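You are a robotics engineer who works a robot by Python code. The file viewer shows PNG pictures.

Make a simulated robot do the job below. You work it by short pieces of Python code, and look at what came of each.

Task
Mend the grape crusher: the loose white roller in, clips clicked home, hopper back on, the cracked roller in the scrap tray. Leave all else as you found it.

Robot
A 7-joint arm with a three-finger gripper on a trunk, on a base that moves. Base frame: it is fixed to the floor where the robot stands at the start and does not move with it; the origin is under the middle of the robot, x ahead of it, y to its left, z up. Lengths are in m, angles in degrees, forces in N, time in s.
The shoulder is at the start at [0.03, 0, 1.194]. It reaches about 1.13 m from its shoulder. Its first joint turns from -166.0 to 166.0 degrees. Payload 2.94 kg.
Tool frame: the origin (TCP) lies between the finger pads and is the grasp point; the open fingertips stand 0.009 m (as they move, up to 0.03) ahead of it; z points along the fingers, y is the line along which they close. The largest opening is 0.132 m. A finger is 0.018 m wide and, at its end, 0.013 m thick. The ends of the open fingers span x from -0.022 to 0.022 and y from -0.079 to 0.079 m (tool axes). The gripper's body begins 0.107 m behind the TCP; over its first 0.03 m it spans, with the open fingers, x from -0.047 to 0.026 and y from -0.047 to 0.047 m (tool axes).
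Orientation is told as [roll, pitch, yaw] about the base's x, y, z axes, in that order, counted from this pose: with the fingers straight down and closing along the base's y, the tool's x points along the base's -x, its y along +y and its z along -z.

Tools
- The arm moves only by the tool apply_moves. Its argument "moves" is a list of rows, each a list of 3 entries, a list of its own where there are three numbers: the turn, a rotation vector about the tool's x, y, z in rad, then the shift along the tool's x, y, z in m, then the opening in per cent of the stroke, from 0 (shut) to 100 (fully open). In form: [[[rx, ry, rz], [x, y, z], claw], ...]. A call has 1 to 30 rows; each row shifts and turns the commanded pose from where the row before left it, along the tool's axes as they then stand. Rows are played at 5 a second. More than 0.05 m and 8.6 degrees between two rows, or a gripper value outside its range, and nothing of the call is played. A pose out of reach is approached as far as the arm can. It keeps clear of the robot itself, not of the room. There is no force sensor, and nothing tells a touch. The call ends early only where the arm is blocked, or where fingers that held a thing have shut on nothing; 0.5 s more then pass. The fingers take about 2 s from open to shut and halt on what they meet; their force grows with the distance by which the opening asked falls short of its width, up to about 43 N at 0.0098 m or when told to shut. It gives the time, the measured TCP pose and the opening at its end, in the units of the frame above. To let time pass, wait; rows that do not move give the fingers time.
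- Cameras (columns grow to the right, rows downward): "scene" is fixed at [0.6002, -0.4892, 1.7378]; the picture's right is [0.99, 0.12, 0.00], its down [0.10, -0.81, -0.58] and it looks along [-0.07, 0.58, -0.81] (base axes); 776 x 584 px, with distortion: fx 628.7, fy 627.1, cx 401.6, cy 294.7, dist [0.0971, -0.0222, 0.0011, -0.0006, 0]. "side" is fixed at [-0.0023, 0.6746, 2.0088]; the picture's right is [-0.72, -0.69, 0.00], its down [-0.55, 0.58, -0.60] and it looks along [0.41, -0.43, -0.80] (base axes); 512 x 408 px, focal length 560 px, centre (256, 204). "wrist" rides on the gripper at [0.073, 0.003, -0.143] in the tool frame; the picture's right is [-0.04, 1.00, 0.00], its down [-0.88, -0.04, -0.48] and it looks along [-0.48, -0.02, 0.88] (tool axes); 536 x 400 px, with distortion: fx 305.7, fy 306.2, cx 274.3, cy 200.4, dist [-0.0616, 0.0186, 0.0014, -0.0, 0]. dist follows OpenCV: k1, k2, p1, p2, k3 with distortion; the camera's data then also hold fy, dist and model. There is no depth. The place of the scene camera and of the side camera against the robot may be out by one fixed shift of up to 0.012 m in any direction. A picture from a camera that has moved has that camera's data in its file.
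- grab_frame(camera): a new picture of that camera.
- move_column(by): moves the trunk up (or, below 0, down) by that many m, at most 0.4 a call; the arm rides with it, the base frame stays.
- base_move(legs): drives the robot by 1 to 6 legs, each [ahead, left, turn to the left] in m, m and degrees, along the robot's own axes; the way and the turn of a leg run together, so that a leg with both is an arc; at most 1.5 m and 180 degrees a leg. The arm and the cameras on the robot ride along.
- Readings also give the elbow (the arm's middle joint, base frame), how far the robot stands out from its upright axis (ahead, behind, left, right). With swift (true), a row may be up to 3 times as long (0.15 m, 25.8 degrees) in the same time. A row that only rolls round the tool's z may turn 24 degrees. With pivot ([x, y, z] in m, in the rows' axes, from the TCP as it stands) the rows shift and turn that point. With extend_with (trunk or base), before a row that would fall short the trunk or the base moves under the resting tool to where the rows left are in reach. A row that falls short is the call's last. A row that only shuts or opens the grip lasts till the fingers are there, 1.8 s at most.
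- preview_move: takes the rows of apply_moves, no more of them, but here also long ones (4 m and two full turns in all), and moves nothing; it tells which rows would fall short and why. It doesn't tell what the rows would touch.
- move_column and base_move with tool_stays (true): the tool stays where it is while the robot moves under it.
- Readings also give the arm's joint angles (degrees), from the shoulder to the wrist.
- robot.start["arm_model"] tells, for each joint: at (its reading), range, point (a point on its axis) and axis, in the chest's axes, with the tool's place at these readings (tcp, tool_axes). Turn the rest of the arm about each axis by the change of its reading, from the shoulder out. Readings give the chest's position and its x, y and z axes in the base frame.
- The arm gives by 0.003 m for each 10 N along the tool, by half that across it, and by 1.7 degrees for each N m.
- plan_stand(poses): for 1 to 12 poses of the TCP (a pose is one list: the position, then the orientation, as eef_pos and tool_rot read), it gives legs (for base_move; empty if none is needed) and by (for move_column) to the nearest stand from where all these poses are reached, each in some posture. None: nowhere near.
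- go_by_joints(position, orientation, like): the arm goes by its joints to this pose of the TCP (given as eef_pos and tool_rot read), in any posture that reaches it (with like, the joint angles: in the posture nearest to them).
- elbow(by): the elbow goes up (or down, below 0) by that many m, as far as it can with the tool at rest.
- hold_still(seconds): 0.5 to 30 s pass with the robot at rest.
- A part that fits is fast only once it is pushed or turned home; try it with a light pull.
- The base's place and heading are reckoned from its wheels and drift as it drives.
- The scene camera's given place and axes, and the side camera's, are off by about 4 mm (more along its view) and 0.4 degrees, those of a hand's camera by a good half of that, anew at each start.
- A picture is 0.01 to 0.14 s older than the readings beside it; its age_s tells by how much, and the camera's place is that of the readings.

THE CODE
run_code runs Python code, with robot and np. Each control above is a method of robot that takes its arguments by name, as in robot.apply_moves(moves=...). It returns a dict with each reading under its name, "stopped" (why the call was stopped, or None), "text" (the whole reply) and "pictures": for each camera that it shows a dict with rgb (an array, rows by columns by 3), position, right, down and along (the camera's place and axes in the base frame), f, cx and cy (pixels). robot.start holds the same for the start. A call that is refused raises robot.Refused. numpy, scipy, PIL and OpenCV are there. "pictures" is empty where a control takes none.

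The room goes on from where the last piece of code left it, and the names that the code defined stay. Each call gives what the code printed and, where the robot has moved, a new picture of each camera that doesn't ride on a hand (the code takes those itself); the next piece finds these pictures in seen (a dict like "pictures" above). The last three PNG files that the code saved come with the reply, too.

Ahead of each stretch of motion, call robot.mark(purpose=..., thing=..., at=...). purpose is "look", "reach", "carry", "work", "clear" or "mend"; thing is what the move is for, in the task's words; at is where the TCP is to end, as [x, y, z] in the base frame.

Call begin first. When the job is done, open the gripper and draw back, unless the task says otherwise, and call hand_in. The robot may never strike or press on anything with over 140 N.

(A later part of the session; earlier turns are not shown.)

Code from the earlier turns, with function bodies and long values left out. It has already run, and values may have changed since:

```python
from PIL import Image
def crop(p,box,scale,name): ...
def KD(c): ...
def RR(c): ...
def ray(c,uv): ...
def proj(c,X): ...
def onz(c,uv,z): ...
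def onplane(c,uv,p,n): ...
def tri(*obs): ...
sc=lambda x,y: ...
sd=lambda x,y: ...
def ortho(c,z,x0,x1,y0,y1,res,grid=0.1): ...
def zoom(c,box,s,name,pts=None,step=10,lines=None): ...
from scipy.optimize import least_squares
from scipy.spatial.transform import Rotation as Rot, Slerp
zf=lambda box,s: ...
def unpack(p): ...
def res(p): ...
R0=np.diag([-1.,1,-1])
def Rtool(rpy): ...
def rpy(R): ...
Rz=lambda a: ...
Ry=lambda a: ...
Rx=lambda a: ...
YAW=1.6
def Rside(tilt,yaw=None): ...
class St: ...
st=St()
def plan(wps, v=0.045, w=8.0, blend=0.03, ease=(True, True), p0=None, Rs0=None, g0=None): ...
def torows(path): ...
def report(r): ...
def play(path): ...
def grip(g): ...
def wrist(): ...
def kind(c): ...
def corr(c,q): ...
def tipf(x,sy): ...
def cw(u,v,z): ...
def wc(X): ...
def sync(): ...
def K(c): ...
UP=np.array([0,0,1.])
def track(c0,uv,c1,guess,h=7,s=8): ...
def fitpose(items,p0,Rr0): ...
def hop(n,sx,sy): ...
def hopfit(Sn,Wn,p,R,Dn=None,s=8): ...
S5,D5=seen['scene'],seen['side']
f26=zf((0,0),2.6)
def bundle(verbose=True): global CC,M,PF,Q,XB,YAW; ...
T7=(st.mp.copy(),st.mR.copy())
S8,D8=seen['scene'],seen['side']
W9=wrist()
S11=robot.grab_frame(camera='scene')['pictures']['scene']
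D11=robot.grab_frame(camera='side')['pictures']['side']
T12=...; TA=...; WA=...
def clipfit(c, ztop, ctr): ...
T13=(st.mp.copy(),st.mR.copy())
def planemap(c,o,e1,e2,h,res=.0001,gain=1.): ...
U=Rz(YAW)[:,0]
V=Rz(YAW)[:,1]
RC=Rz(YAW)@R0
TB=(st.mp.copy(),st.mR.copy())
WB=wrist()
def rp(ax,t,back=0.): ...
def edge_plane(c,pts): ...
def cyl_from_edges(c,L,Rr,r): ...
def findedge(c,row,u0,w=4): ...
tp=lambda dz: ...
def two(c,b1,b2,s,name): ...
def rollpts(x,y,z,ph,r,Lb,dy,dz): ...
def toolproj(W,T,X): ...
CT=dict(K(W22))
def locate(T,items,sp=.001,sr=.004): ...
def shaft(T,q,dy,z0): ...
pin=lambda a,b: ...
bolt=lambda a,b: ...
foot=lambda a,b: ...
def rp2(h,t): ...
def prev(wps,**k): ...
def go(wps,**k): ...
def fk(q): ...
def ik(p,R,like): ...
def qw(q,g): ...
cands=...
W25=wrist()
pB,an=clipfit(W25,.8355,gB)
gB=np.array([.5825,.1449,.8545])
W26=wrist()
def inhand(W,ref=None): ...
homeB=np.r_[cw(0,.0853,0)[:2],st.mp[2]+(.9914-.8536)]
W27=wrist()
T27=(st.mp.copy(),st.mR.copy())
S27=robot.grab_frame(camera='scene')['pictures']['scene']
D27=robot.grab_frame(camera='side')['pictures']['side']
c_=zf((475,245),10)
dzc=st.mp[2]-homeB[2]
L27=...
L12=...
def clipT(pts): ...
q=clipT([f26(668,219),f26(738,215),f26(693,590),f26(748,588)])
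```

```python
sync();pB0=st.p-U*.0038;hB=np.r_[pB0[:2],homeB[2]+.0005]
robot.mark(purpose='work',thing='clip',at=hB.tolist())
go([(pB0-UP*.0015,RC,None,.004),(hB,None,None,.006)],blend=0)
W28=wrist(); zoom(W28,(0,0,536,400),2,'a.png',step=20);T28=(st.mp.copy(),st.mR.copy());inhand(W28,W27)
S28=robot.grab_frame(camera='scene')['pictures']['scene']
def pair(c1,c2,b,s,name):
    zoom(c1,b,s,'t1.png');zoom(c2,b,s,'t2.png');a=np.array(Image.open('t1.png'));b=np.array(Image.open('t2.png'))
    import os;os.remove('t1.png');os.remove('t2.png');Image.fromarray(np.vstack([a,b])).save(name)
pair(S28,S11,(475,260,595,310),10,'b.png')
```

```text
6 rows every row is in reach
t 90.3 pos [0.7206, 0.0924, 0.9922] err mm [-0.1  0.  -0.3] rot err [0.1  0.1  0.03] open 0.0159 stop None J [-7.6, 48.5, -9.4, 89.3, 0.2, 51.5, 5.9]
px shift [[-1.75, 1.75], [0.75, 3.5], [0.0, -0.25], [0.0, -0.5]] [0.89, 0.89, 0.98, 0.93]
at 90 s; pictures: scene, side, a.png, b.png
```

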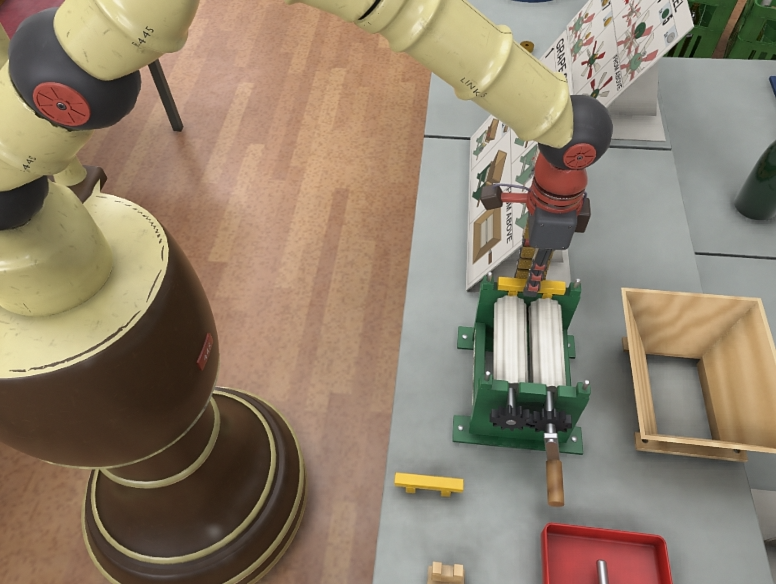

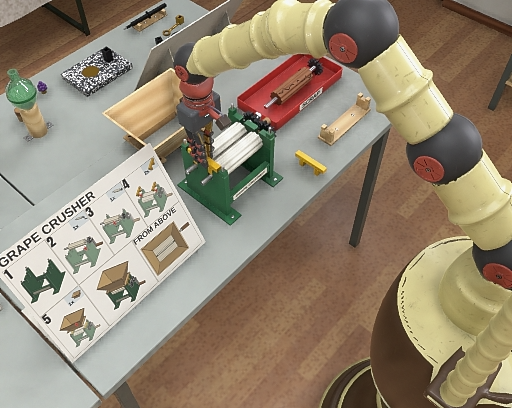

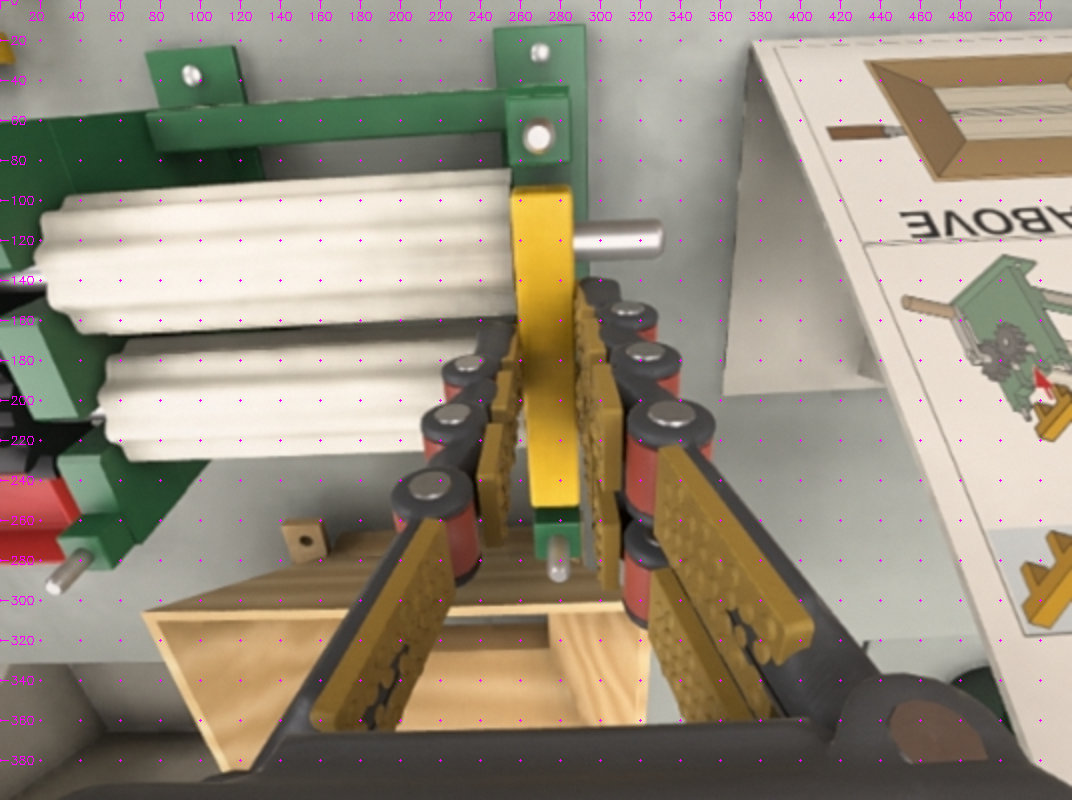

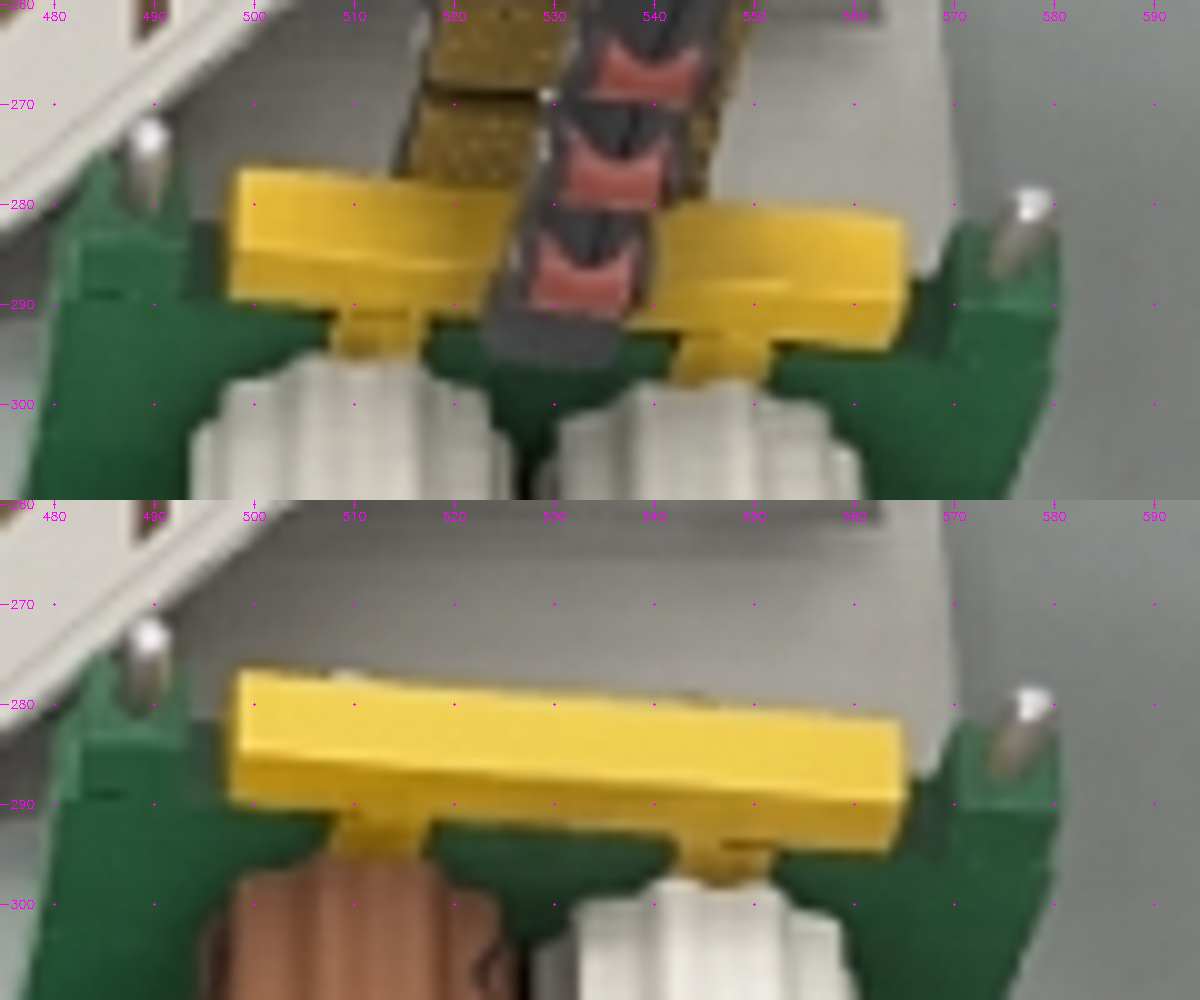

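```python
def rise(Wa,Ta,Wb,pts):
    it=[]
    for X in pts:
        Xt=Ta[1].T@(X-Ta[0]);q=proj(CT,Xt)[0]
        if 12<q[0]<524 and 12<q[1]<350:
            uv,m=track(Wa,q,Wb,q,h=7,s=8)
            if m>.85: it.append((Xt,uv))
    f=lambda x:np.r_[np.concatenate([proj(CT,Rot.from_rotvec(-x[3:]).apply(Xt-x[:3]))[0]-uv for Xt,uv in it])/.2,x[3:]/.005]
    s=least_squares(f,np.zeros(6),x_scale=.01);d=Ta[1]@s.x[:3];print('tool moved mm',np.round(d*1e3,2),len(it));return d
REF=[pin(a,b) for a in(-1,1) for b in(-1,1)]+[bolt(-1,1),bolt(-1,-1)]
go([(hB-UP*.008,None,None,.004)])
W29=wrist();rise(W28,T28,W29,REF);inhand(W29,W28)
go([(hB+UP*.002,None,None,.005)])
W30=wrist();rise(W28,T28,W30,REF);inhand(W30,W28)
S30=robot.grab_frame(camera='scene')['pictures']['scene'];pair(S30,S11,(475,260,595,310),10,'b.png')
```

```text
3 rows every row is in reach
t 91.1 pos [0.7203, 0.0941, 0.9922] err mm [-0.4  1.7  7.7] rot err [0.1  0.   0.03] open 0.0159 stop None J [-7.5, 48.8, -9.3, 88.9, 0.2, 51.4, 5.8]
tool moved mm [ 0.31  0.32 -1.25] 5
px shift [[-0.25, 0.0], [0.0, 0.0], [0.0, 0.0], [0.0, 0.0]] [0.97, 0.99, 1.0, 1.0]
3 rows every row is in reach
t 91.9 pos [0.7204, 0.0941, 0.9922] err mm [-0.3  1.7 -2.3] rot err [-0.    0.1   0.03] open 0.0159 stop None J [-7.6, 48.3, -9.1, 89.3, 0.2, 51.3, 5.9]
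tool moved mm [ 0.41  0.27 -1.24] 5
px shift [[-0.5, 0.25], [0.0, 0.0], [0.0, 0.0], [0.0, 0.0]] [0.97, 0.99, 1.0, 0.99]
at 92 s; pictures: scene, side, b.png
```

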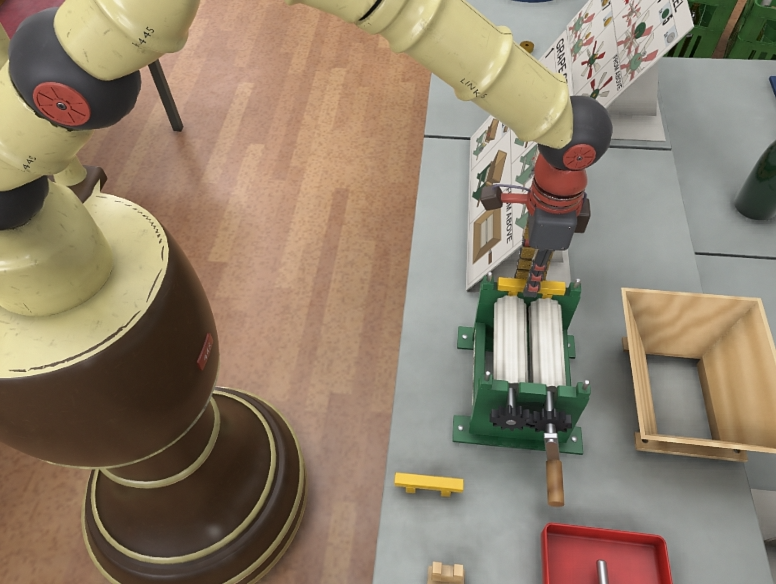

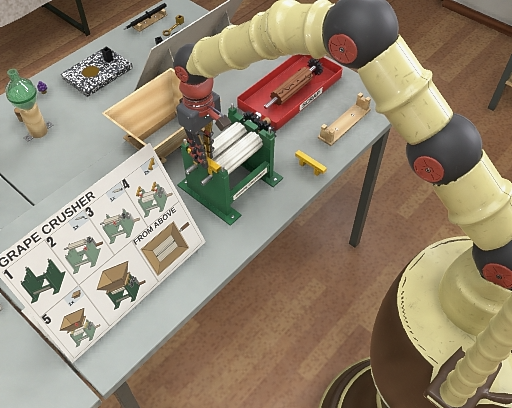

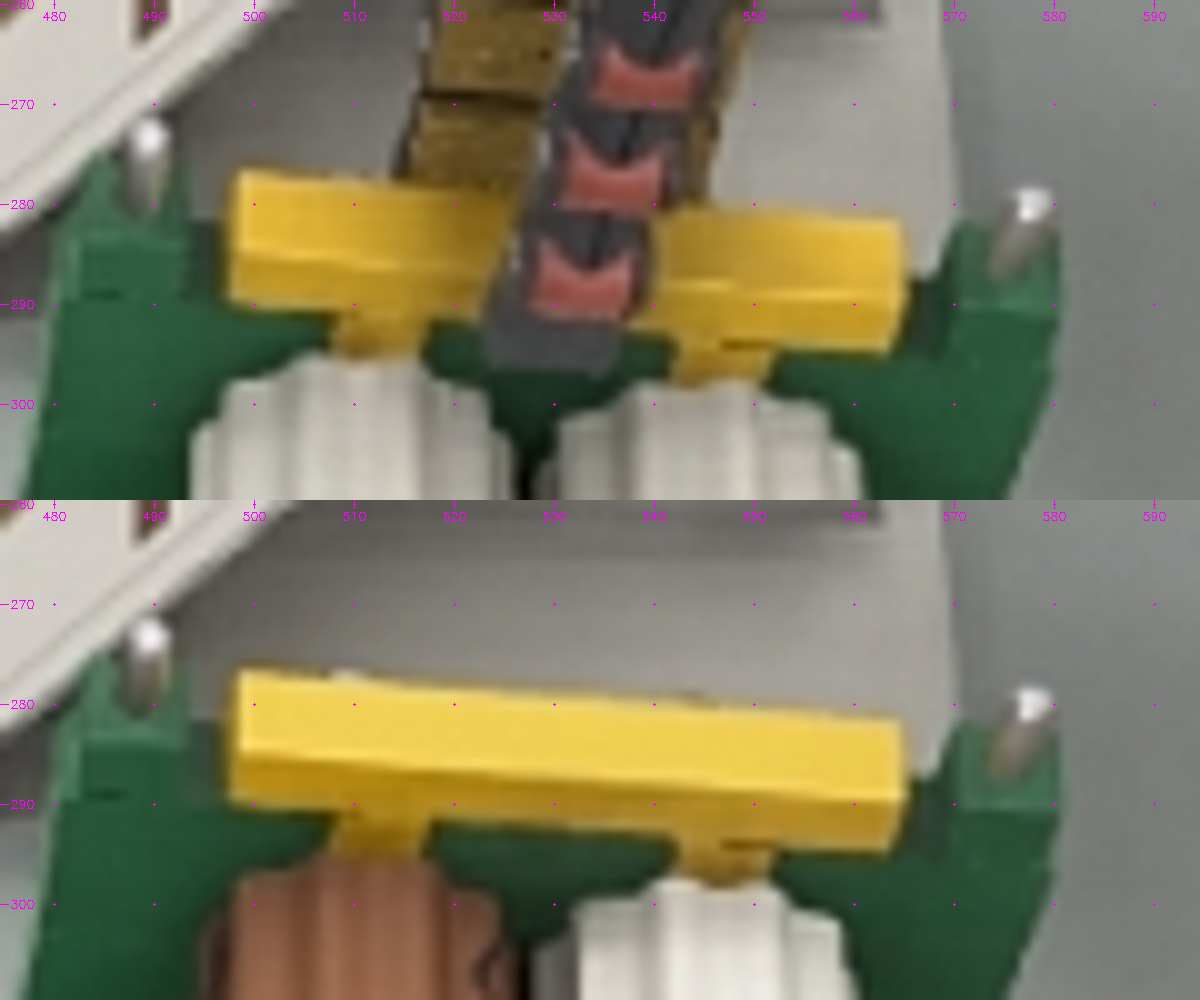

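```python
robot.mark(purpose='clear',thing='clip',at=(hB+UP*.06).tolist())
grip(28)
W31=wrist();d=rise(W28,T28,W31,REF)
assert d[2]>0
sync();gA=np.r_[TA[0][:2]+[.002,0],.8545]
robot.mark(purpose='reach',thing='clip',at=gA.tolist())
go([(st.p+UP*.06,None,None),(np.array([.635,-.10,1.06]),RC,None),(np.r_[gA[:2],.98],None,None),(gA+UP*.04,None,30)],blend=.035)
W32=wrist(); zoom(W32,(0,0,536,400),2,'a.png',step=20);T32=(st.mp.copy(),st.mR.copy())
pA,an=clipfit(W32,.837,gA);print(pA,gA,clipfit(WA,.837,TA[0]))
S32=robot.grab_frame(camera='scene')['pictures']['scene'];pair(S32,S11,(475,260,595,310),10,'b.png')
D32=robot.grab_frame(camera='side')['pictures']['side'];pair(D32,D11,(175,135,235,185),12,'c.png')
```

```text
t 93.1 pos [0.7204, 0.0944, 0.9958] err mm [-0.3  2.   1.3] rot err [-0.    0.1   0.03] open 0.0368 stop None J [-7.6, 48.2, -9.2, 89.2, 0.1, 51.7, 6.0]
tool moved mm [-0.03  0.16  1.72] 5
13 rows every row is in reach
t 97.1 pos [0.5997, -0.1793, 0.8937] err mm [-0.4 -0.7 -0.8] rot err [0.   0.   0.03] open 0.0401 stop None J [17.6, 42.1, 2.2, 103.3, 0.1, 32.1, -19.3]
clip len 0.1004 widths [0.0164 0.0164] off mm -2.2 0.1 ang -0.13
clip len 0.1006 widths [0.016 0.016] off mm -0.3 0.1 ang -0.13
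[ 0.5979 -0.1786  0.837 ] [ 0.6001 -0.1786  0.8545] (array([ 0.5978, -0.1785,  0.837 ]), np.float64(-0.12648054402730918))
at 97 s; pictures: scene, side, a.png, b.png, c.png
```

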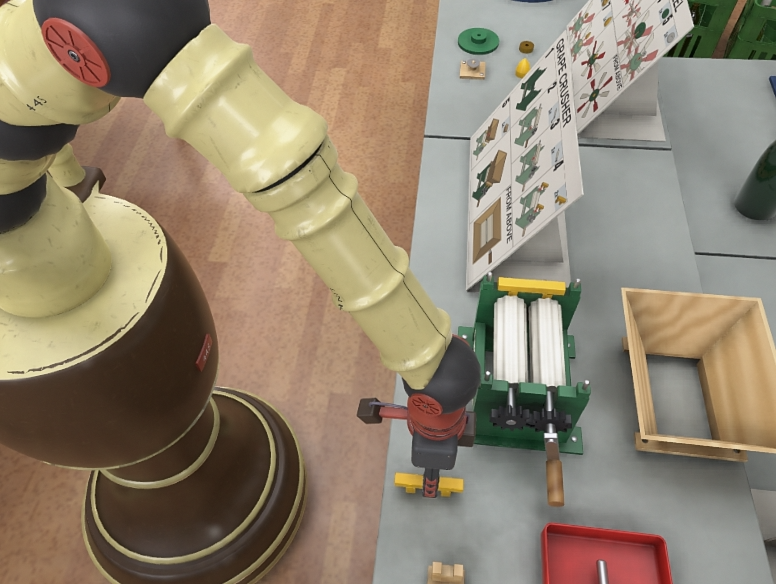

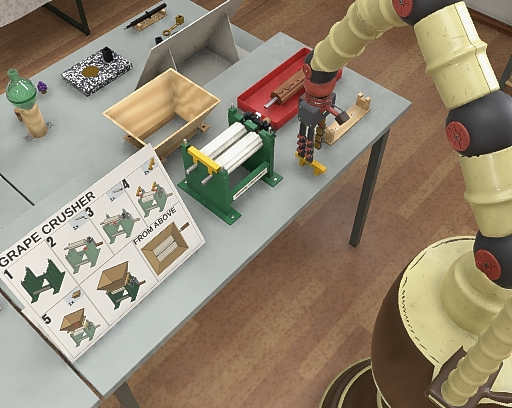

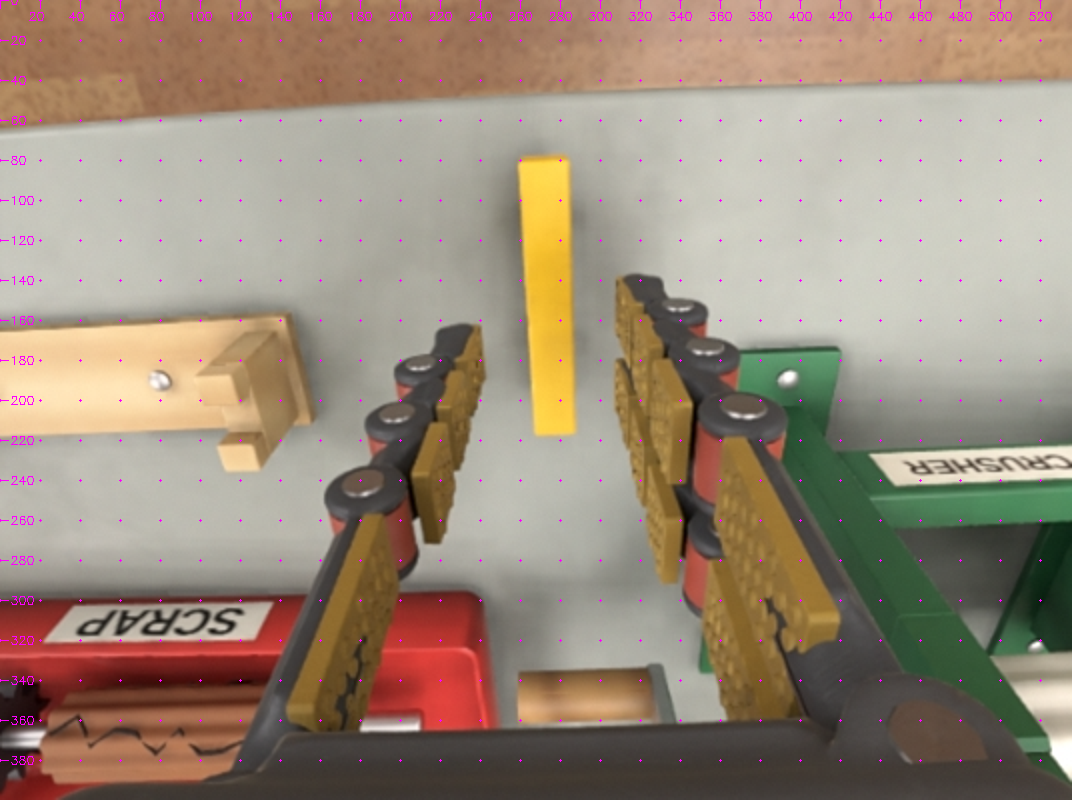

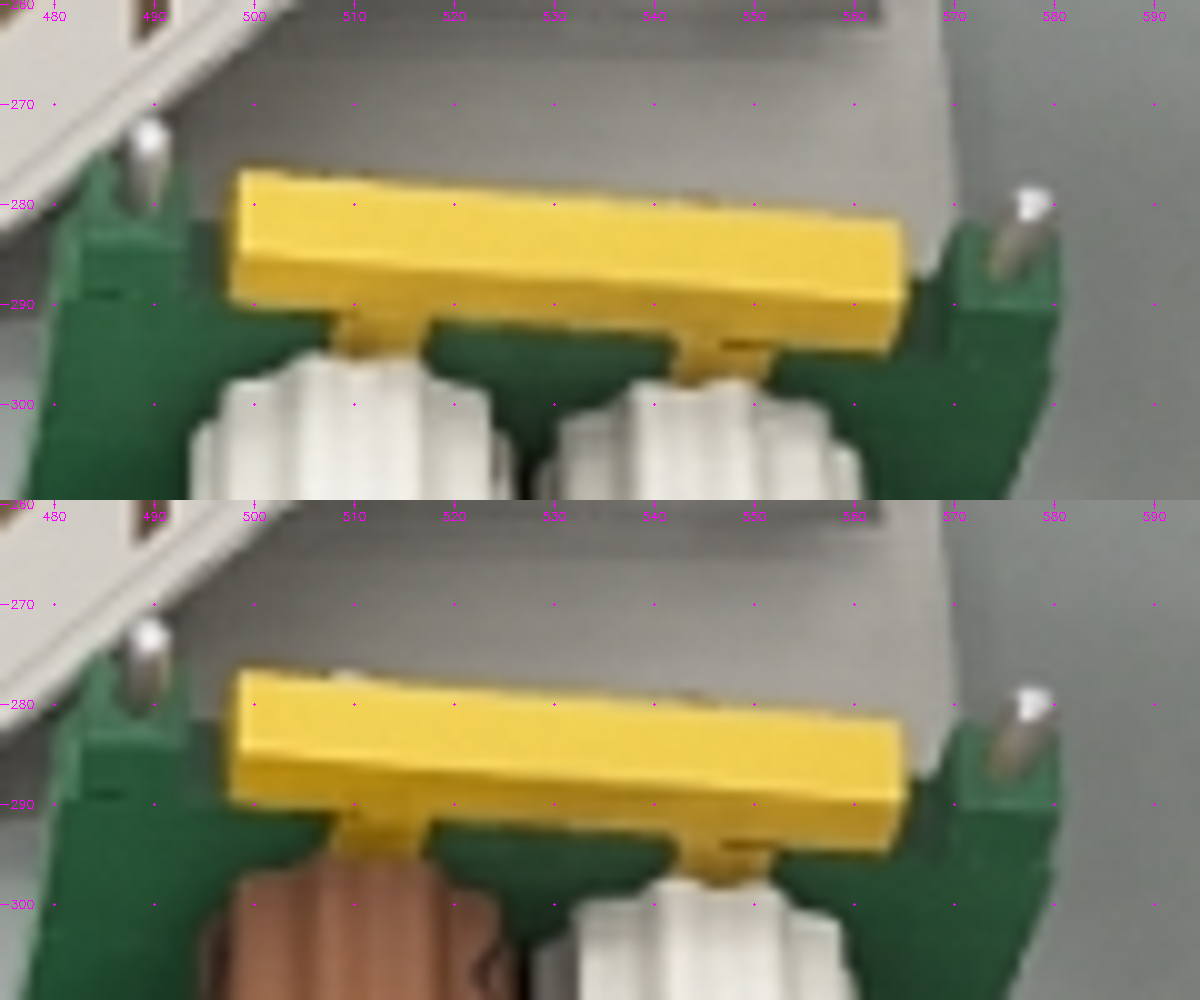

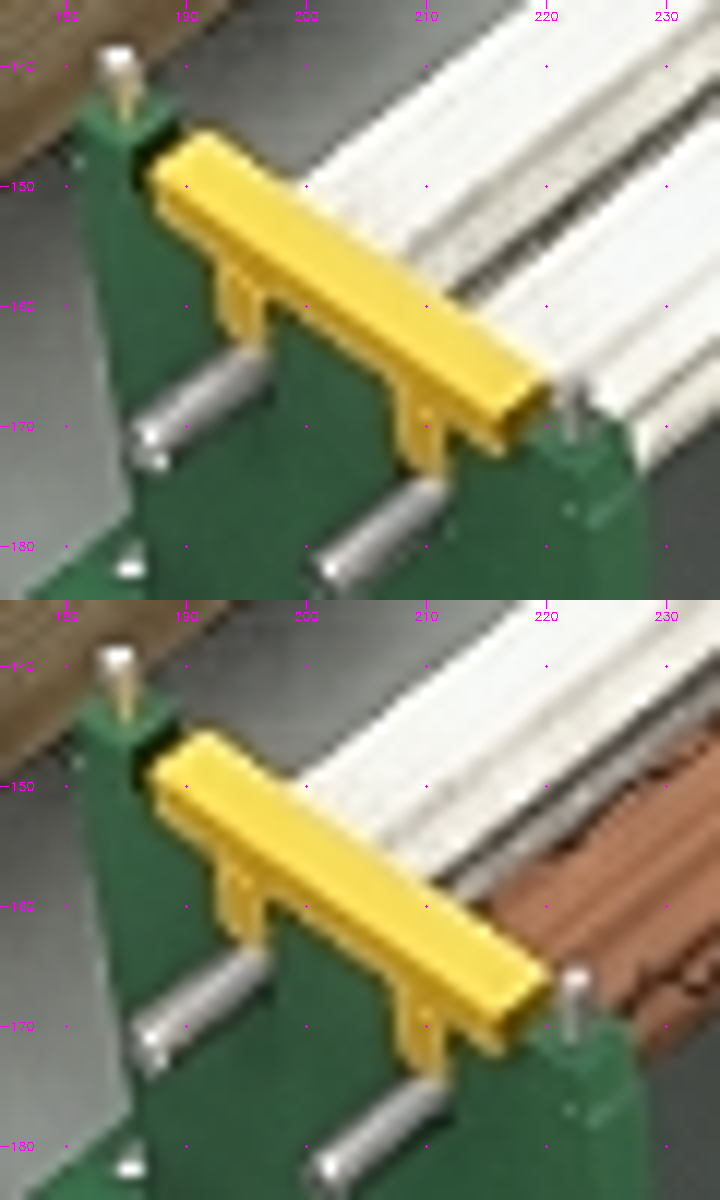

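```python
sync();gA=np.array([.5995,-.1786,.8545])
go([(gA,RC,22,.018)]);grip(0)
W33=wrist();T33=(st.mp.copy(),st.mR.copy())
def stack(items,s,name,horiz=False):
    import os;ims=[]
    for c,b in items: zoom(c,b,s,'t1.png');ims.append(np.array(Image.open('t1.png')))
    os.remove('t1.png');Image.fromarray((np.hstack if horiz else np.vstack)(ims)).save(name)
stack([(W33,(240,80,305,105)),(W27,(240,80,305,105)),(W33,(240,240,305,265)),(W27,(240,240,305,265))],12,'a.png')
```

```text
4 rows every row is in reach
t 98.3 pos [0.5988, -0.1778, 0.8545] err mm [-0.7  0.8  0. ] rot err [0.2  0.01 0.03] open 0.0285 stop None J [17.6, 45.3, 3.8, 101.9, 0.4, 28.8, -19.6]
t 99.4 pos [0.5997, -0.1786, 0.8537] err mm [ 0.2  0.  -0.8] rot err [0.2  0.01 0.03] open 0.0158 stop None J [17.6, 45.4, 3.8, 101.8, 0.5, 28.9, -19.6]
at 99 s; pictures: scene, side, a.png
```

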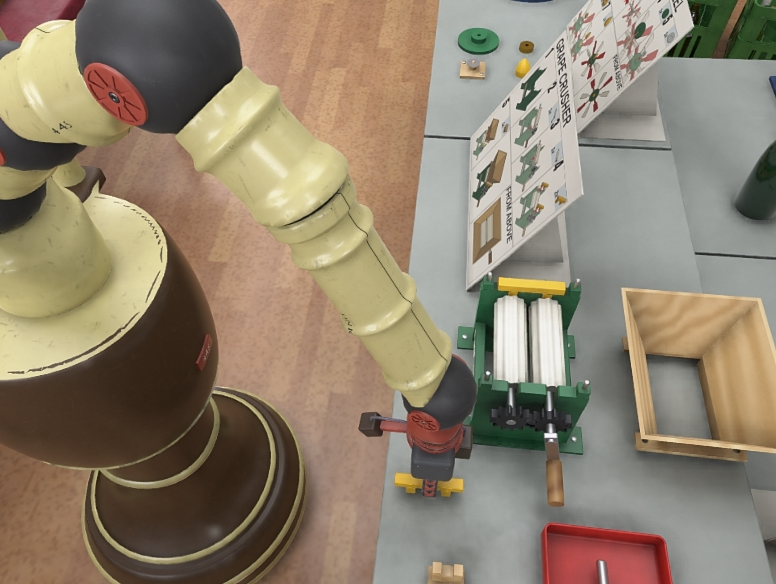

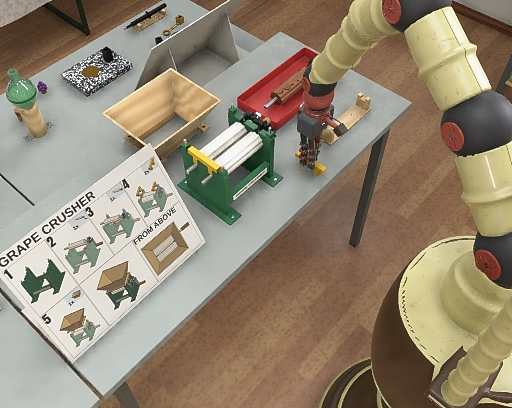

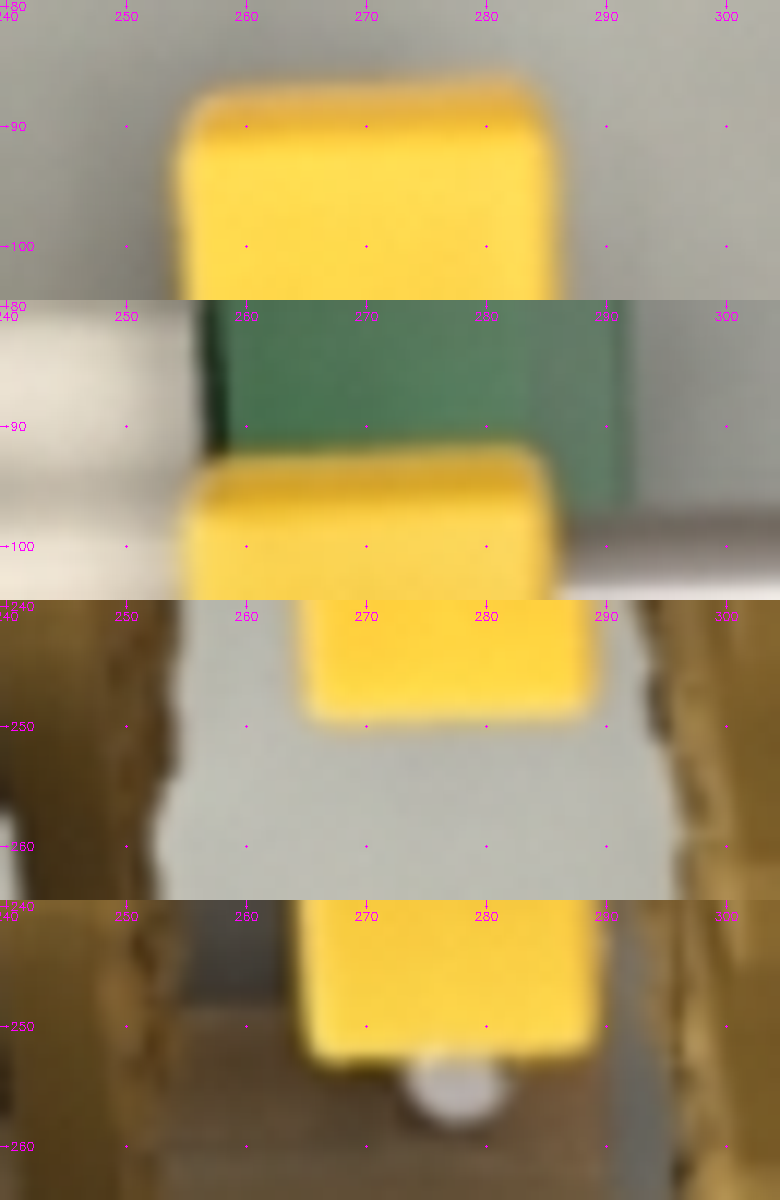

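```python
qA=clipT([(254.3,91.7),(285.6,90.4),(265,249.9),(289.2,249.2)]);print(qA)
sync()
homeA=np.r_[cw(qA[0]-.0004,-.0852,0)[:2],.9920]
robot.mark(purpose='carry',thing='clip',at=homeA.tolist())
go([(st.p+UP*.02,RC,None,.02),(np.array([.603,-.175,1.0]),None,None),(np.array([.645,-.145,1.068]),None,None),(homeA+UP*.072,None,None,.035),(homeA+UP*.031,None,None,.015)])
W34=wrist(); zoom(W34,(0,0,536,400),2.6,'a.png',step=20);T34=(st.mp.copy(),st.mR.copy())
S34=robot.grab_frame(camera='scene')['pictures']['scene'];zoom(S34,(475,345,595,425),10,'b.png')
```

```text
[-0.0004  0.0002  0.0193  0.0001]
13 rows every row is in reach
t 103.0 pos [0.7273, -0.0778, 1.0242] err mm [-0.4 -0.8  1.2] rot err [ 0.   -0.1   0.03] open 0.0158 stop None J [6.5, 43.7, -3.1, 84.4, 0.2, 54.6, -8.2]
at 103 s; pictures: scene, side, a.png, b.png
```

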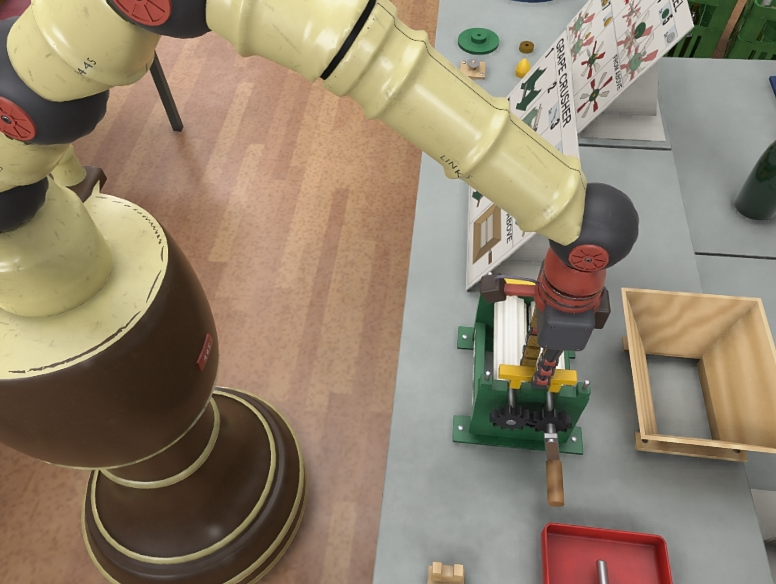

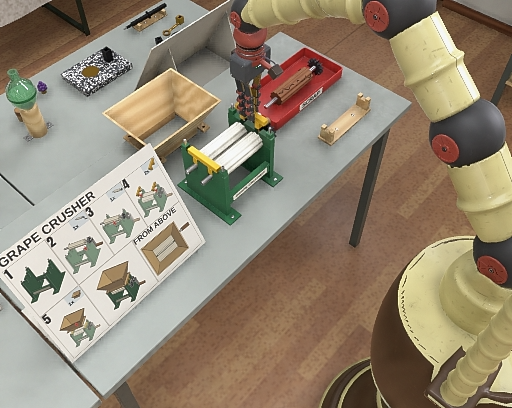

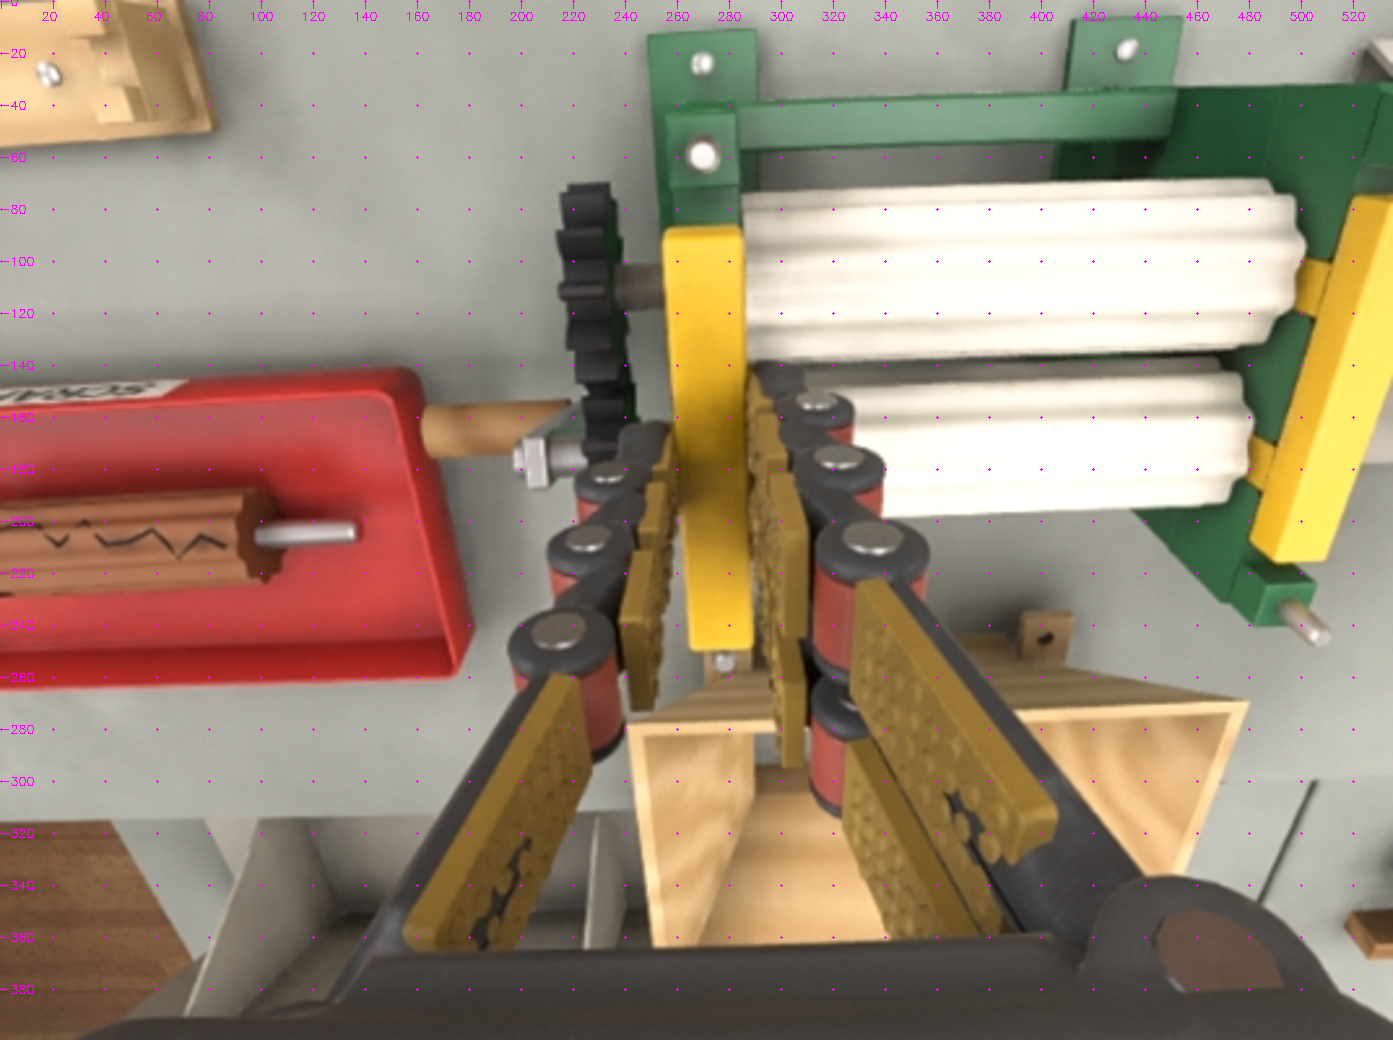

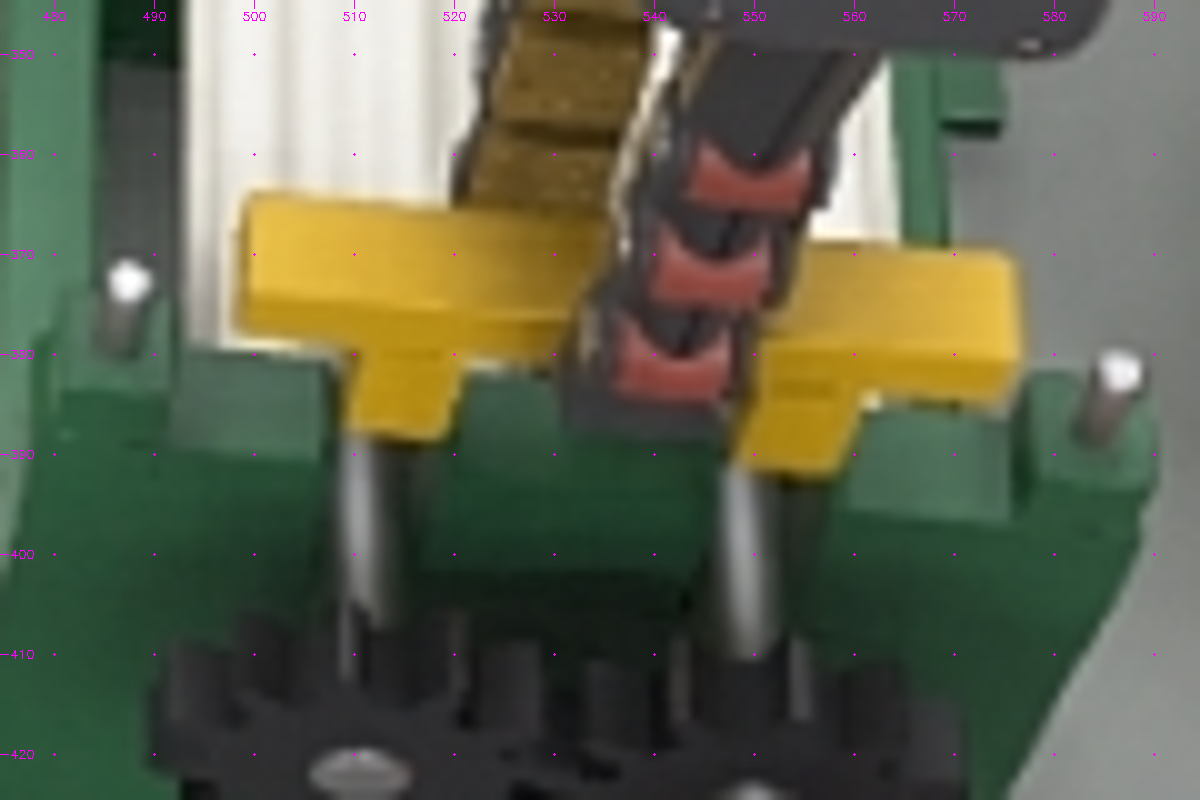

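```python
c_=zf((475,345),10)
L34=locate(T34,[(pin(-1,-1),f26(703,155)),(pin(1,-1),f26(724,660)),(bolt(-1,-1),f26(702,64)),(bolt(-1,1),f26(1127,49)),(pin(1,1),f26(1320,635)),(foot(-1,1),f26(1183,16)),(foot(-1,-1),f26(648,35))])
cc_=wc(L34[0]+L34[1]@qA[:3]);print(cc_)
print('top',[wc(onz(K(S34),c_(*q),cc_[2])) for q in[(246,192),(1016,254),(241,293),(1023,356)]])
assert abs(cc_[0])<.003 and abs(cc_[1]+.085)<.003
sync();pA0=st.p-U*(cc_[0]+.0001)-V*(cc_[1]+.085);hA=pA0-UP*(cc_[2]-.9735)
robot.mark(purpose='work',thing='clip',at=hA.tolist())
go([(pA0-UP*.004,RC,None,.005),(hA,None,None,.006)],blend=0)
W35=wrist();T35=(st.mp.copy(),st.mR.copy());inhand(W35,W34)
S35=robot.grab_frame(camera='scene')['pictures']['scene'];pair(S35,S8,(475,360,595,415),10,'b.png')
```

```text
locate d [-0.1  0.2  0.2] [ 0.14  0.03 -0.01] res 1.3
[-0.0009 -0.0856  1.005 ]
top [array([-0.0516, -0.0782,  1.005 ]), array([ 0.0486, -0.0773,  1.005 ]), array([-0.0522, -0.0934,  1.005 ]), array([ 0.0485, -0.0924,  1.005 ])]
6 rows every row is in reach
t 104.7 pos [0.7285, -0.0752, 0.9901] err mm [ 0.4  2.  -2.6] rot err [-0.    0.1  -0.07] open 0.0158 stop None J [6.4, 45.4, -1.8, 84.1, 0.2, 51.9, -8.1]
px shift [[-0.25, 1.0], [0.5, 2.25], [0.0, -0.5], [0.5, -6.0]] [0.96, 0.9, 0.85, 0.76]
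at 105 s; pictures: scene, side, b.png
```

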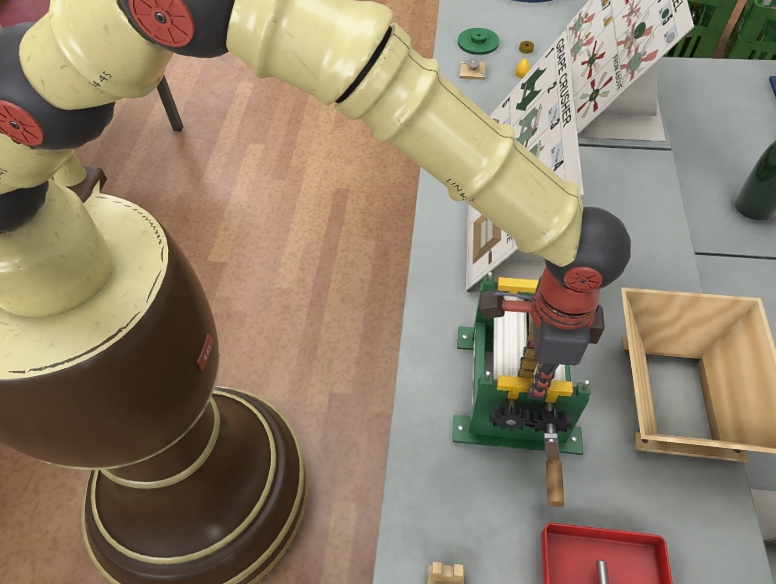

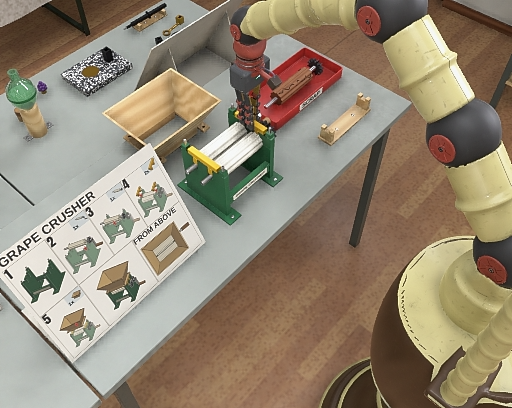

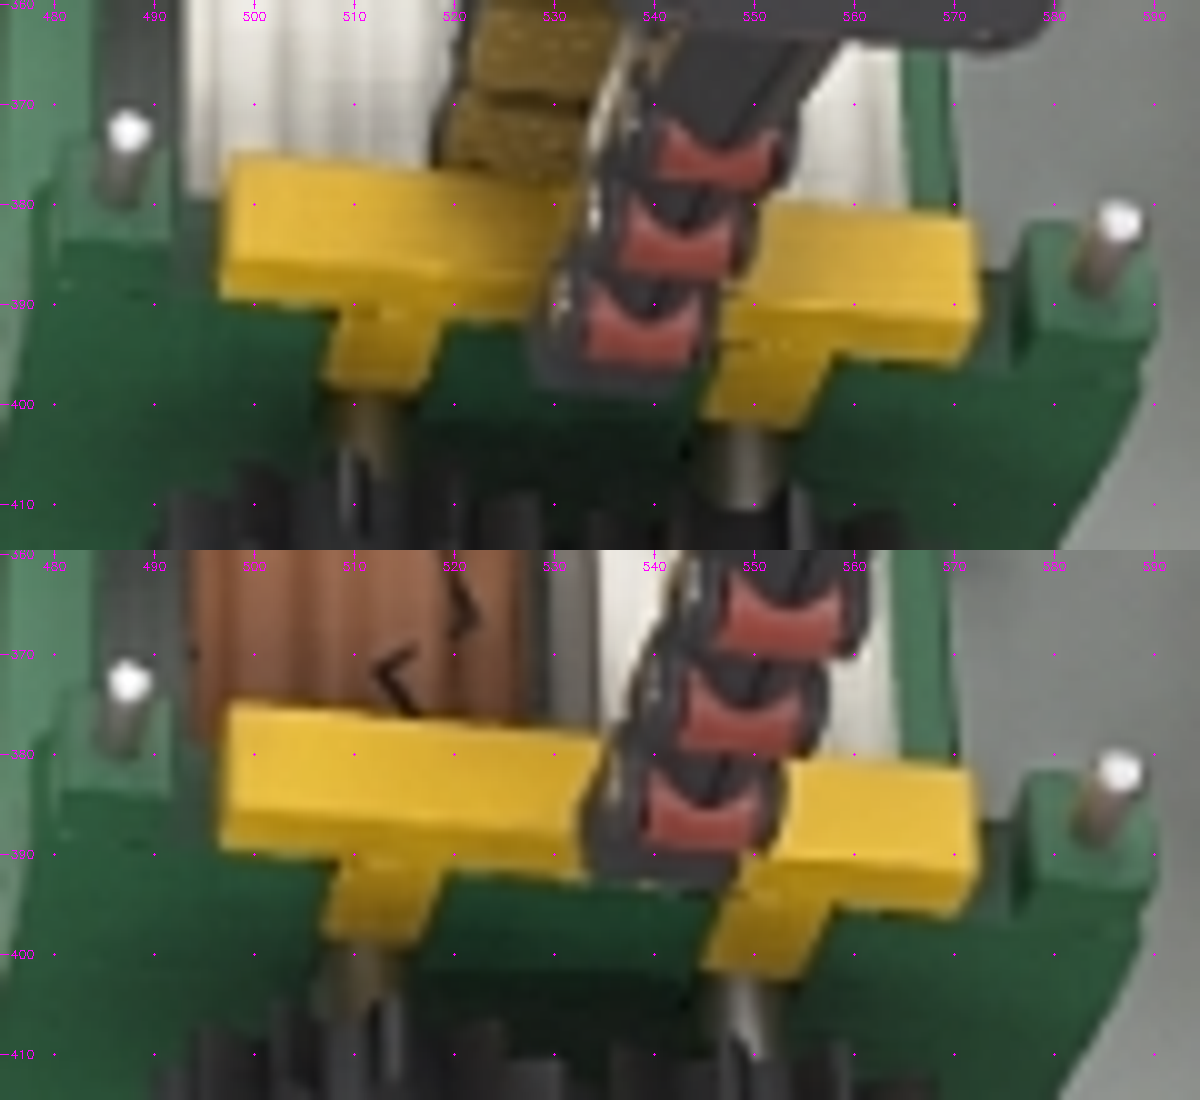

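```python
go([(hA-UP*.008,None,None,.004)])
W36=wrist();d1=rise(W35,T35,W36,REF)
go([(hA+UP*(.0022+min(d1[2],0)),None,None,.005)])
W37=wrist();d2=rise(W35,T35,W37,REF);inhand(W37,W35)
S37=robot.grab_frame(camera='scene')['pictures']['scene'];pair(S37,S8,(475,360,595,415),10,'b.png')
```

```text
3 rows every row is in reach
t 105.4 pos [0.7285, -0.0752, 0.99] err mm [0.4 2.  5.3] rot err [ 0.1   0.1  -0.07] open 0.0158 stop None J [6.4, 45.8, -1.8, 83.6, 0.3, 52.2, -8.2]
tool moved mm [-0.    0.07 -0.01] 4
3 rows every row is in reach
t 106.3 pos [0.7285, -0.0752, 0.9901] err mm [ 0.4  2.  -4.8] rot err [ 0.1   0.1  -0.07] open 0.0158 stop None J [6.4, 45.3, -1.6, 84.2, 0.3, 51.9, -8.2]
tool moved mm [0. 0. 0.] 4
px shift [[0.0, -0.25], [0.0, 0.0], [0.0, 0.0], [0.0, 0.0]] [1.0, 1.0, 1.0, 1.0]
at 106 s; pictures: scene, side, b.png
```

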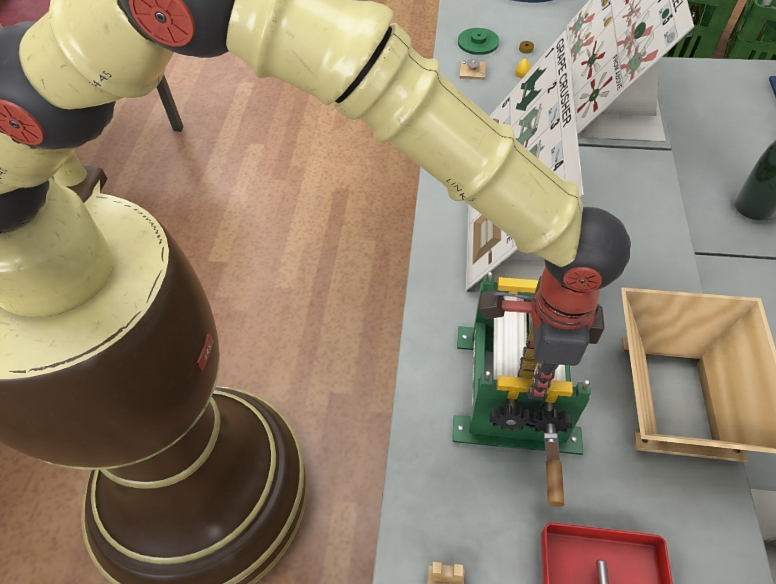

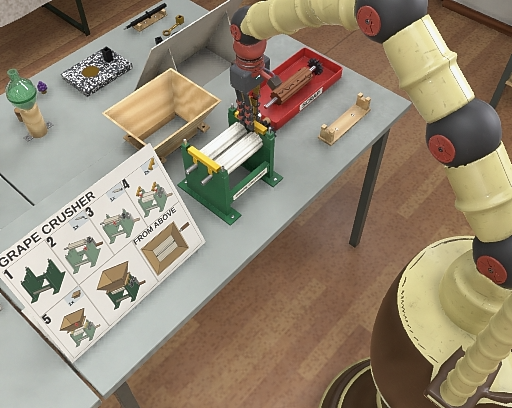

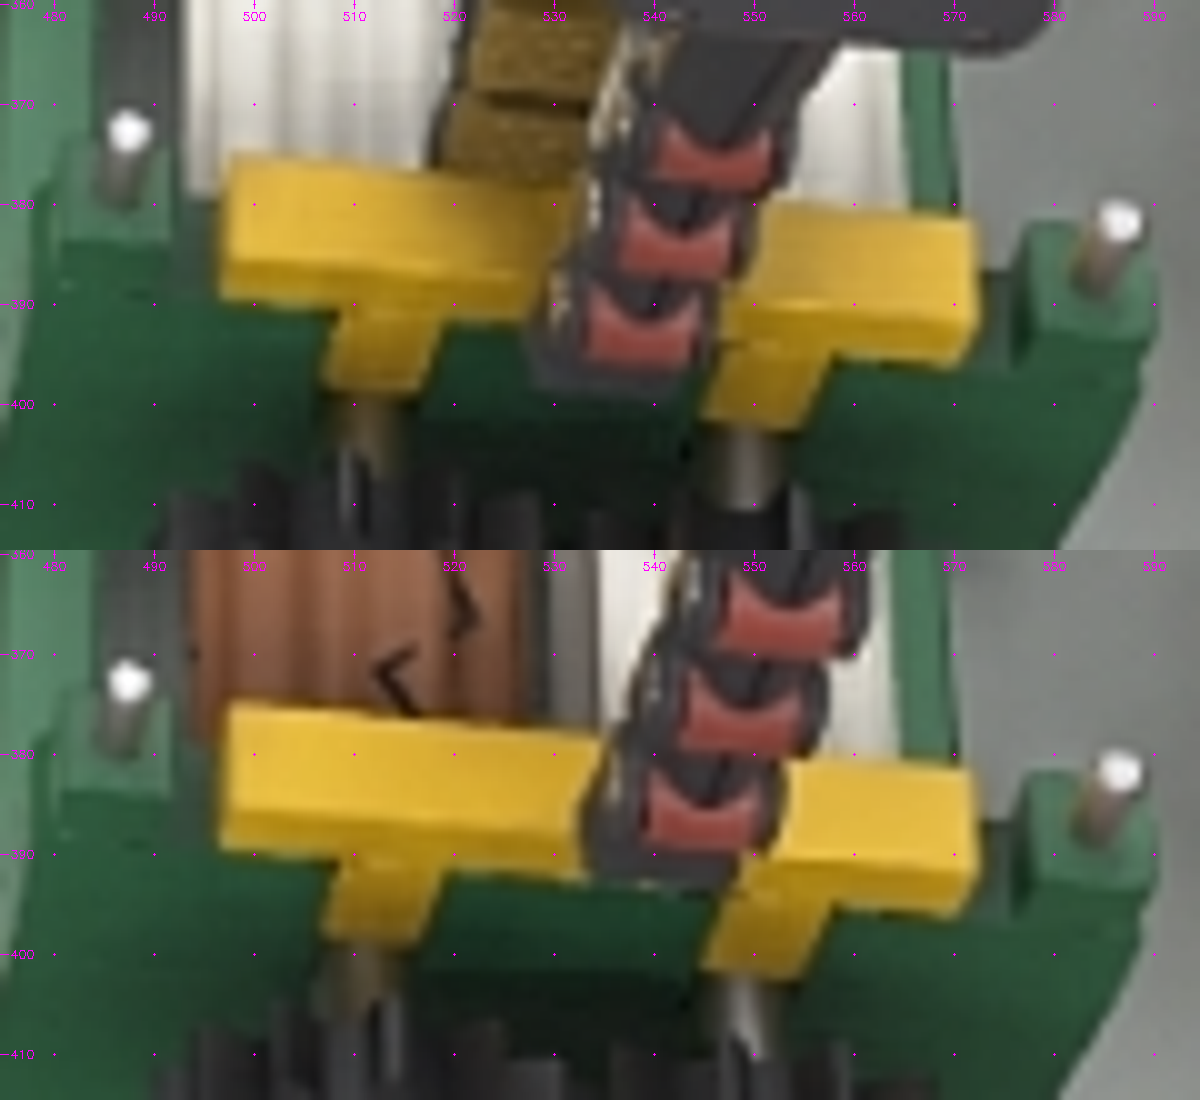

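```python
robot.mark(purpose='clear',thing='clip',at=(hA+UP*.06).tolist())
grip(28)
W38=wrist();d=rise(W35,T35,W38,REF)
assert d[2]>.0012
sync()
RH=Rside(29.0);gH2=T7[0]+T7[1][:,1]*.0008
robot.mark(purpose='reach',thing='hopper',at=gH2.tolist())
go([(st.p+UP*.055,None,None),(np.array([.795,-.015,1.065]),Rz(YAW)@Ry(-20)@Rz(-65)@R0,30),(gH2-RH[:,2]*.125,RH,30),(gH2-RH[:,2]*.07,RH,30,.025)])
W39=wrist(); zoom(W39,(0,0,536,400),2.6,'a.png',step=20);T39=(st.mp.copy(),st.mR.copy())
S39=robot.grab_frame(camera='scene')['pictures']['scene'];pair(S39,S5,(475,360,595,440),8,'b.png')
```

```text
t 107.3 pos [0.7293, -0.0772, 0.9945] err mm [ 1.2  0.  -0.4] rot err [-0.01  0.2  -0.07] open 0.0367 stop None J [6.4, 45.3, -1.7, 83.9, 0.2, 52.3, -8.2]
tool moved mm [ 0.06 -0.55  2.08] 4
18 rows every row is in reach
t 111.3 pos [0.8546, 0.0124, 0.9599] err mm [-0.6  0.6 -0. ] rot err [-0.09 -0.2  -0.17] open 0.0402 stop None J [-0.7, 46.6, 4.1, 83.5, 1.2, 16.3, 88.1]
at 111 s; pictures: scene, side, a.png, b.png
```

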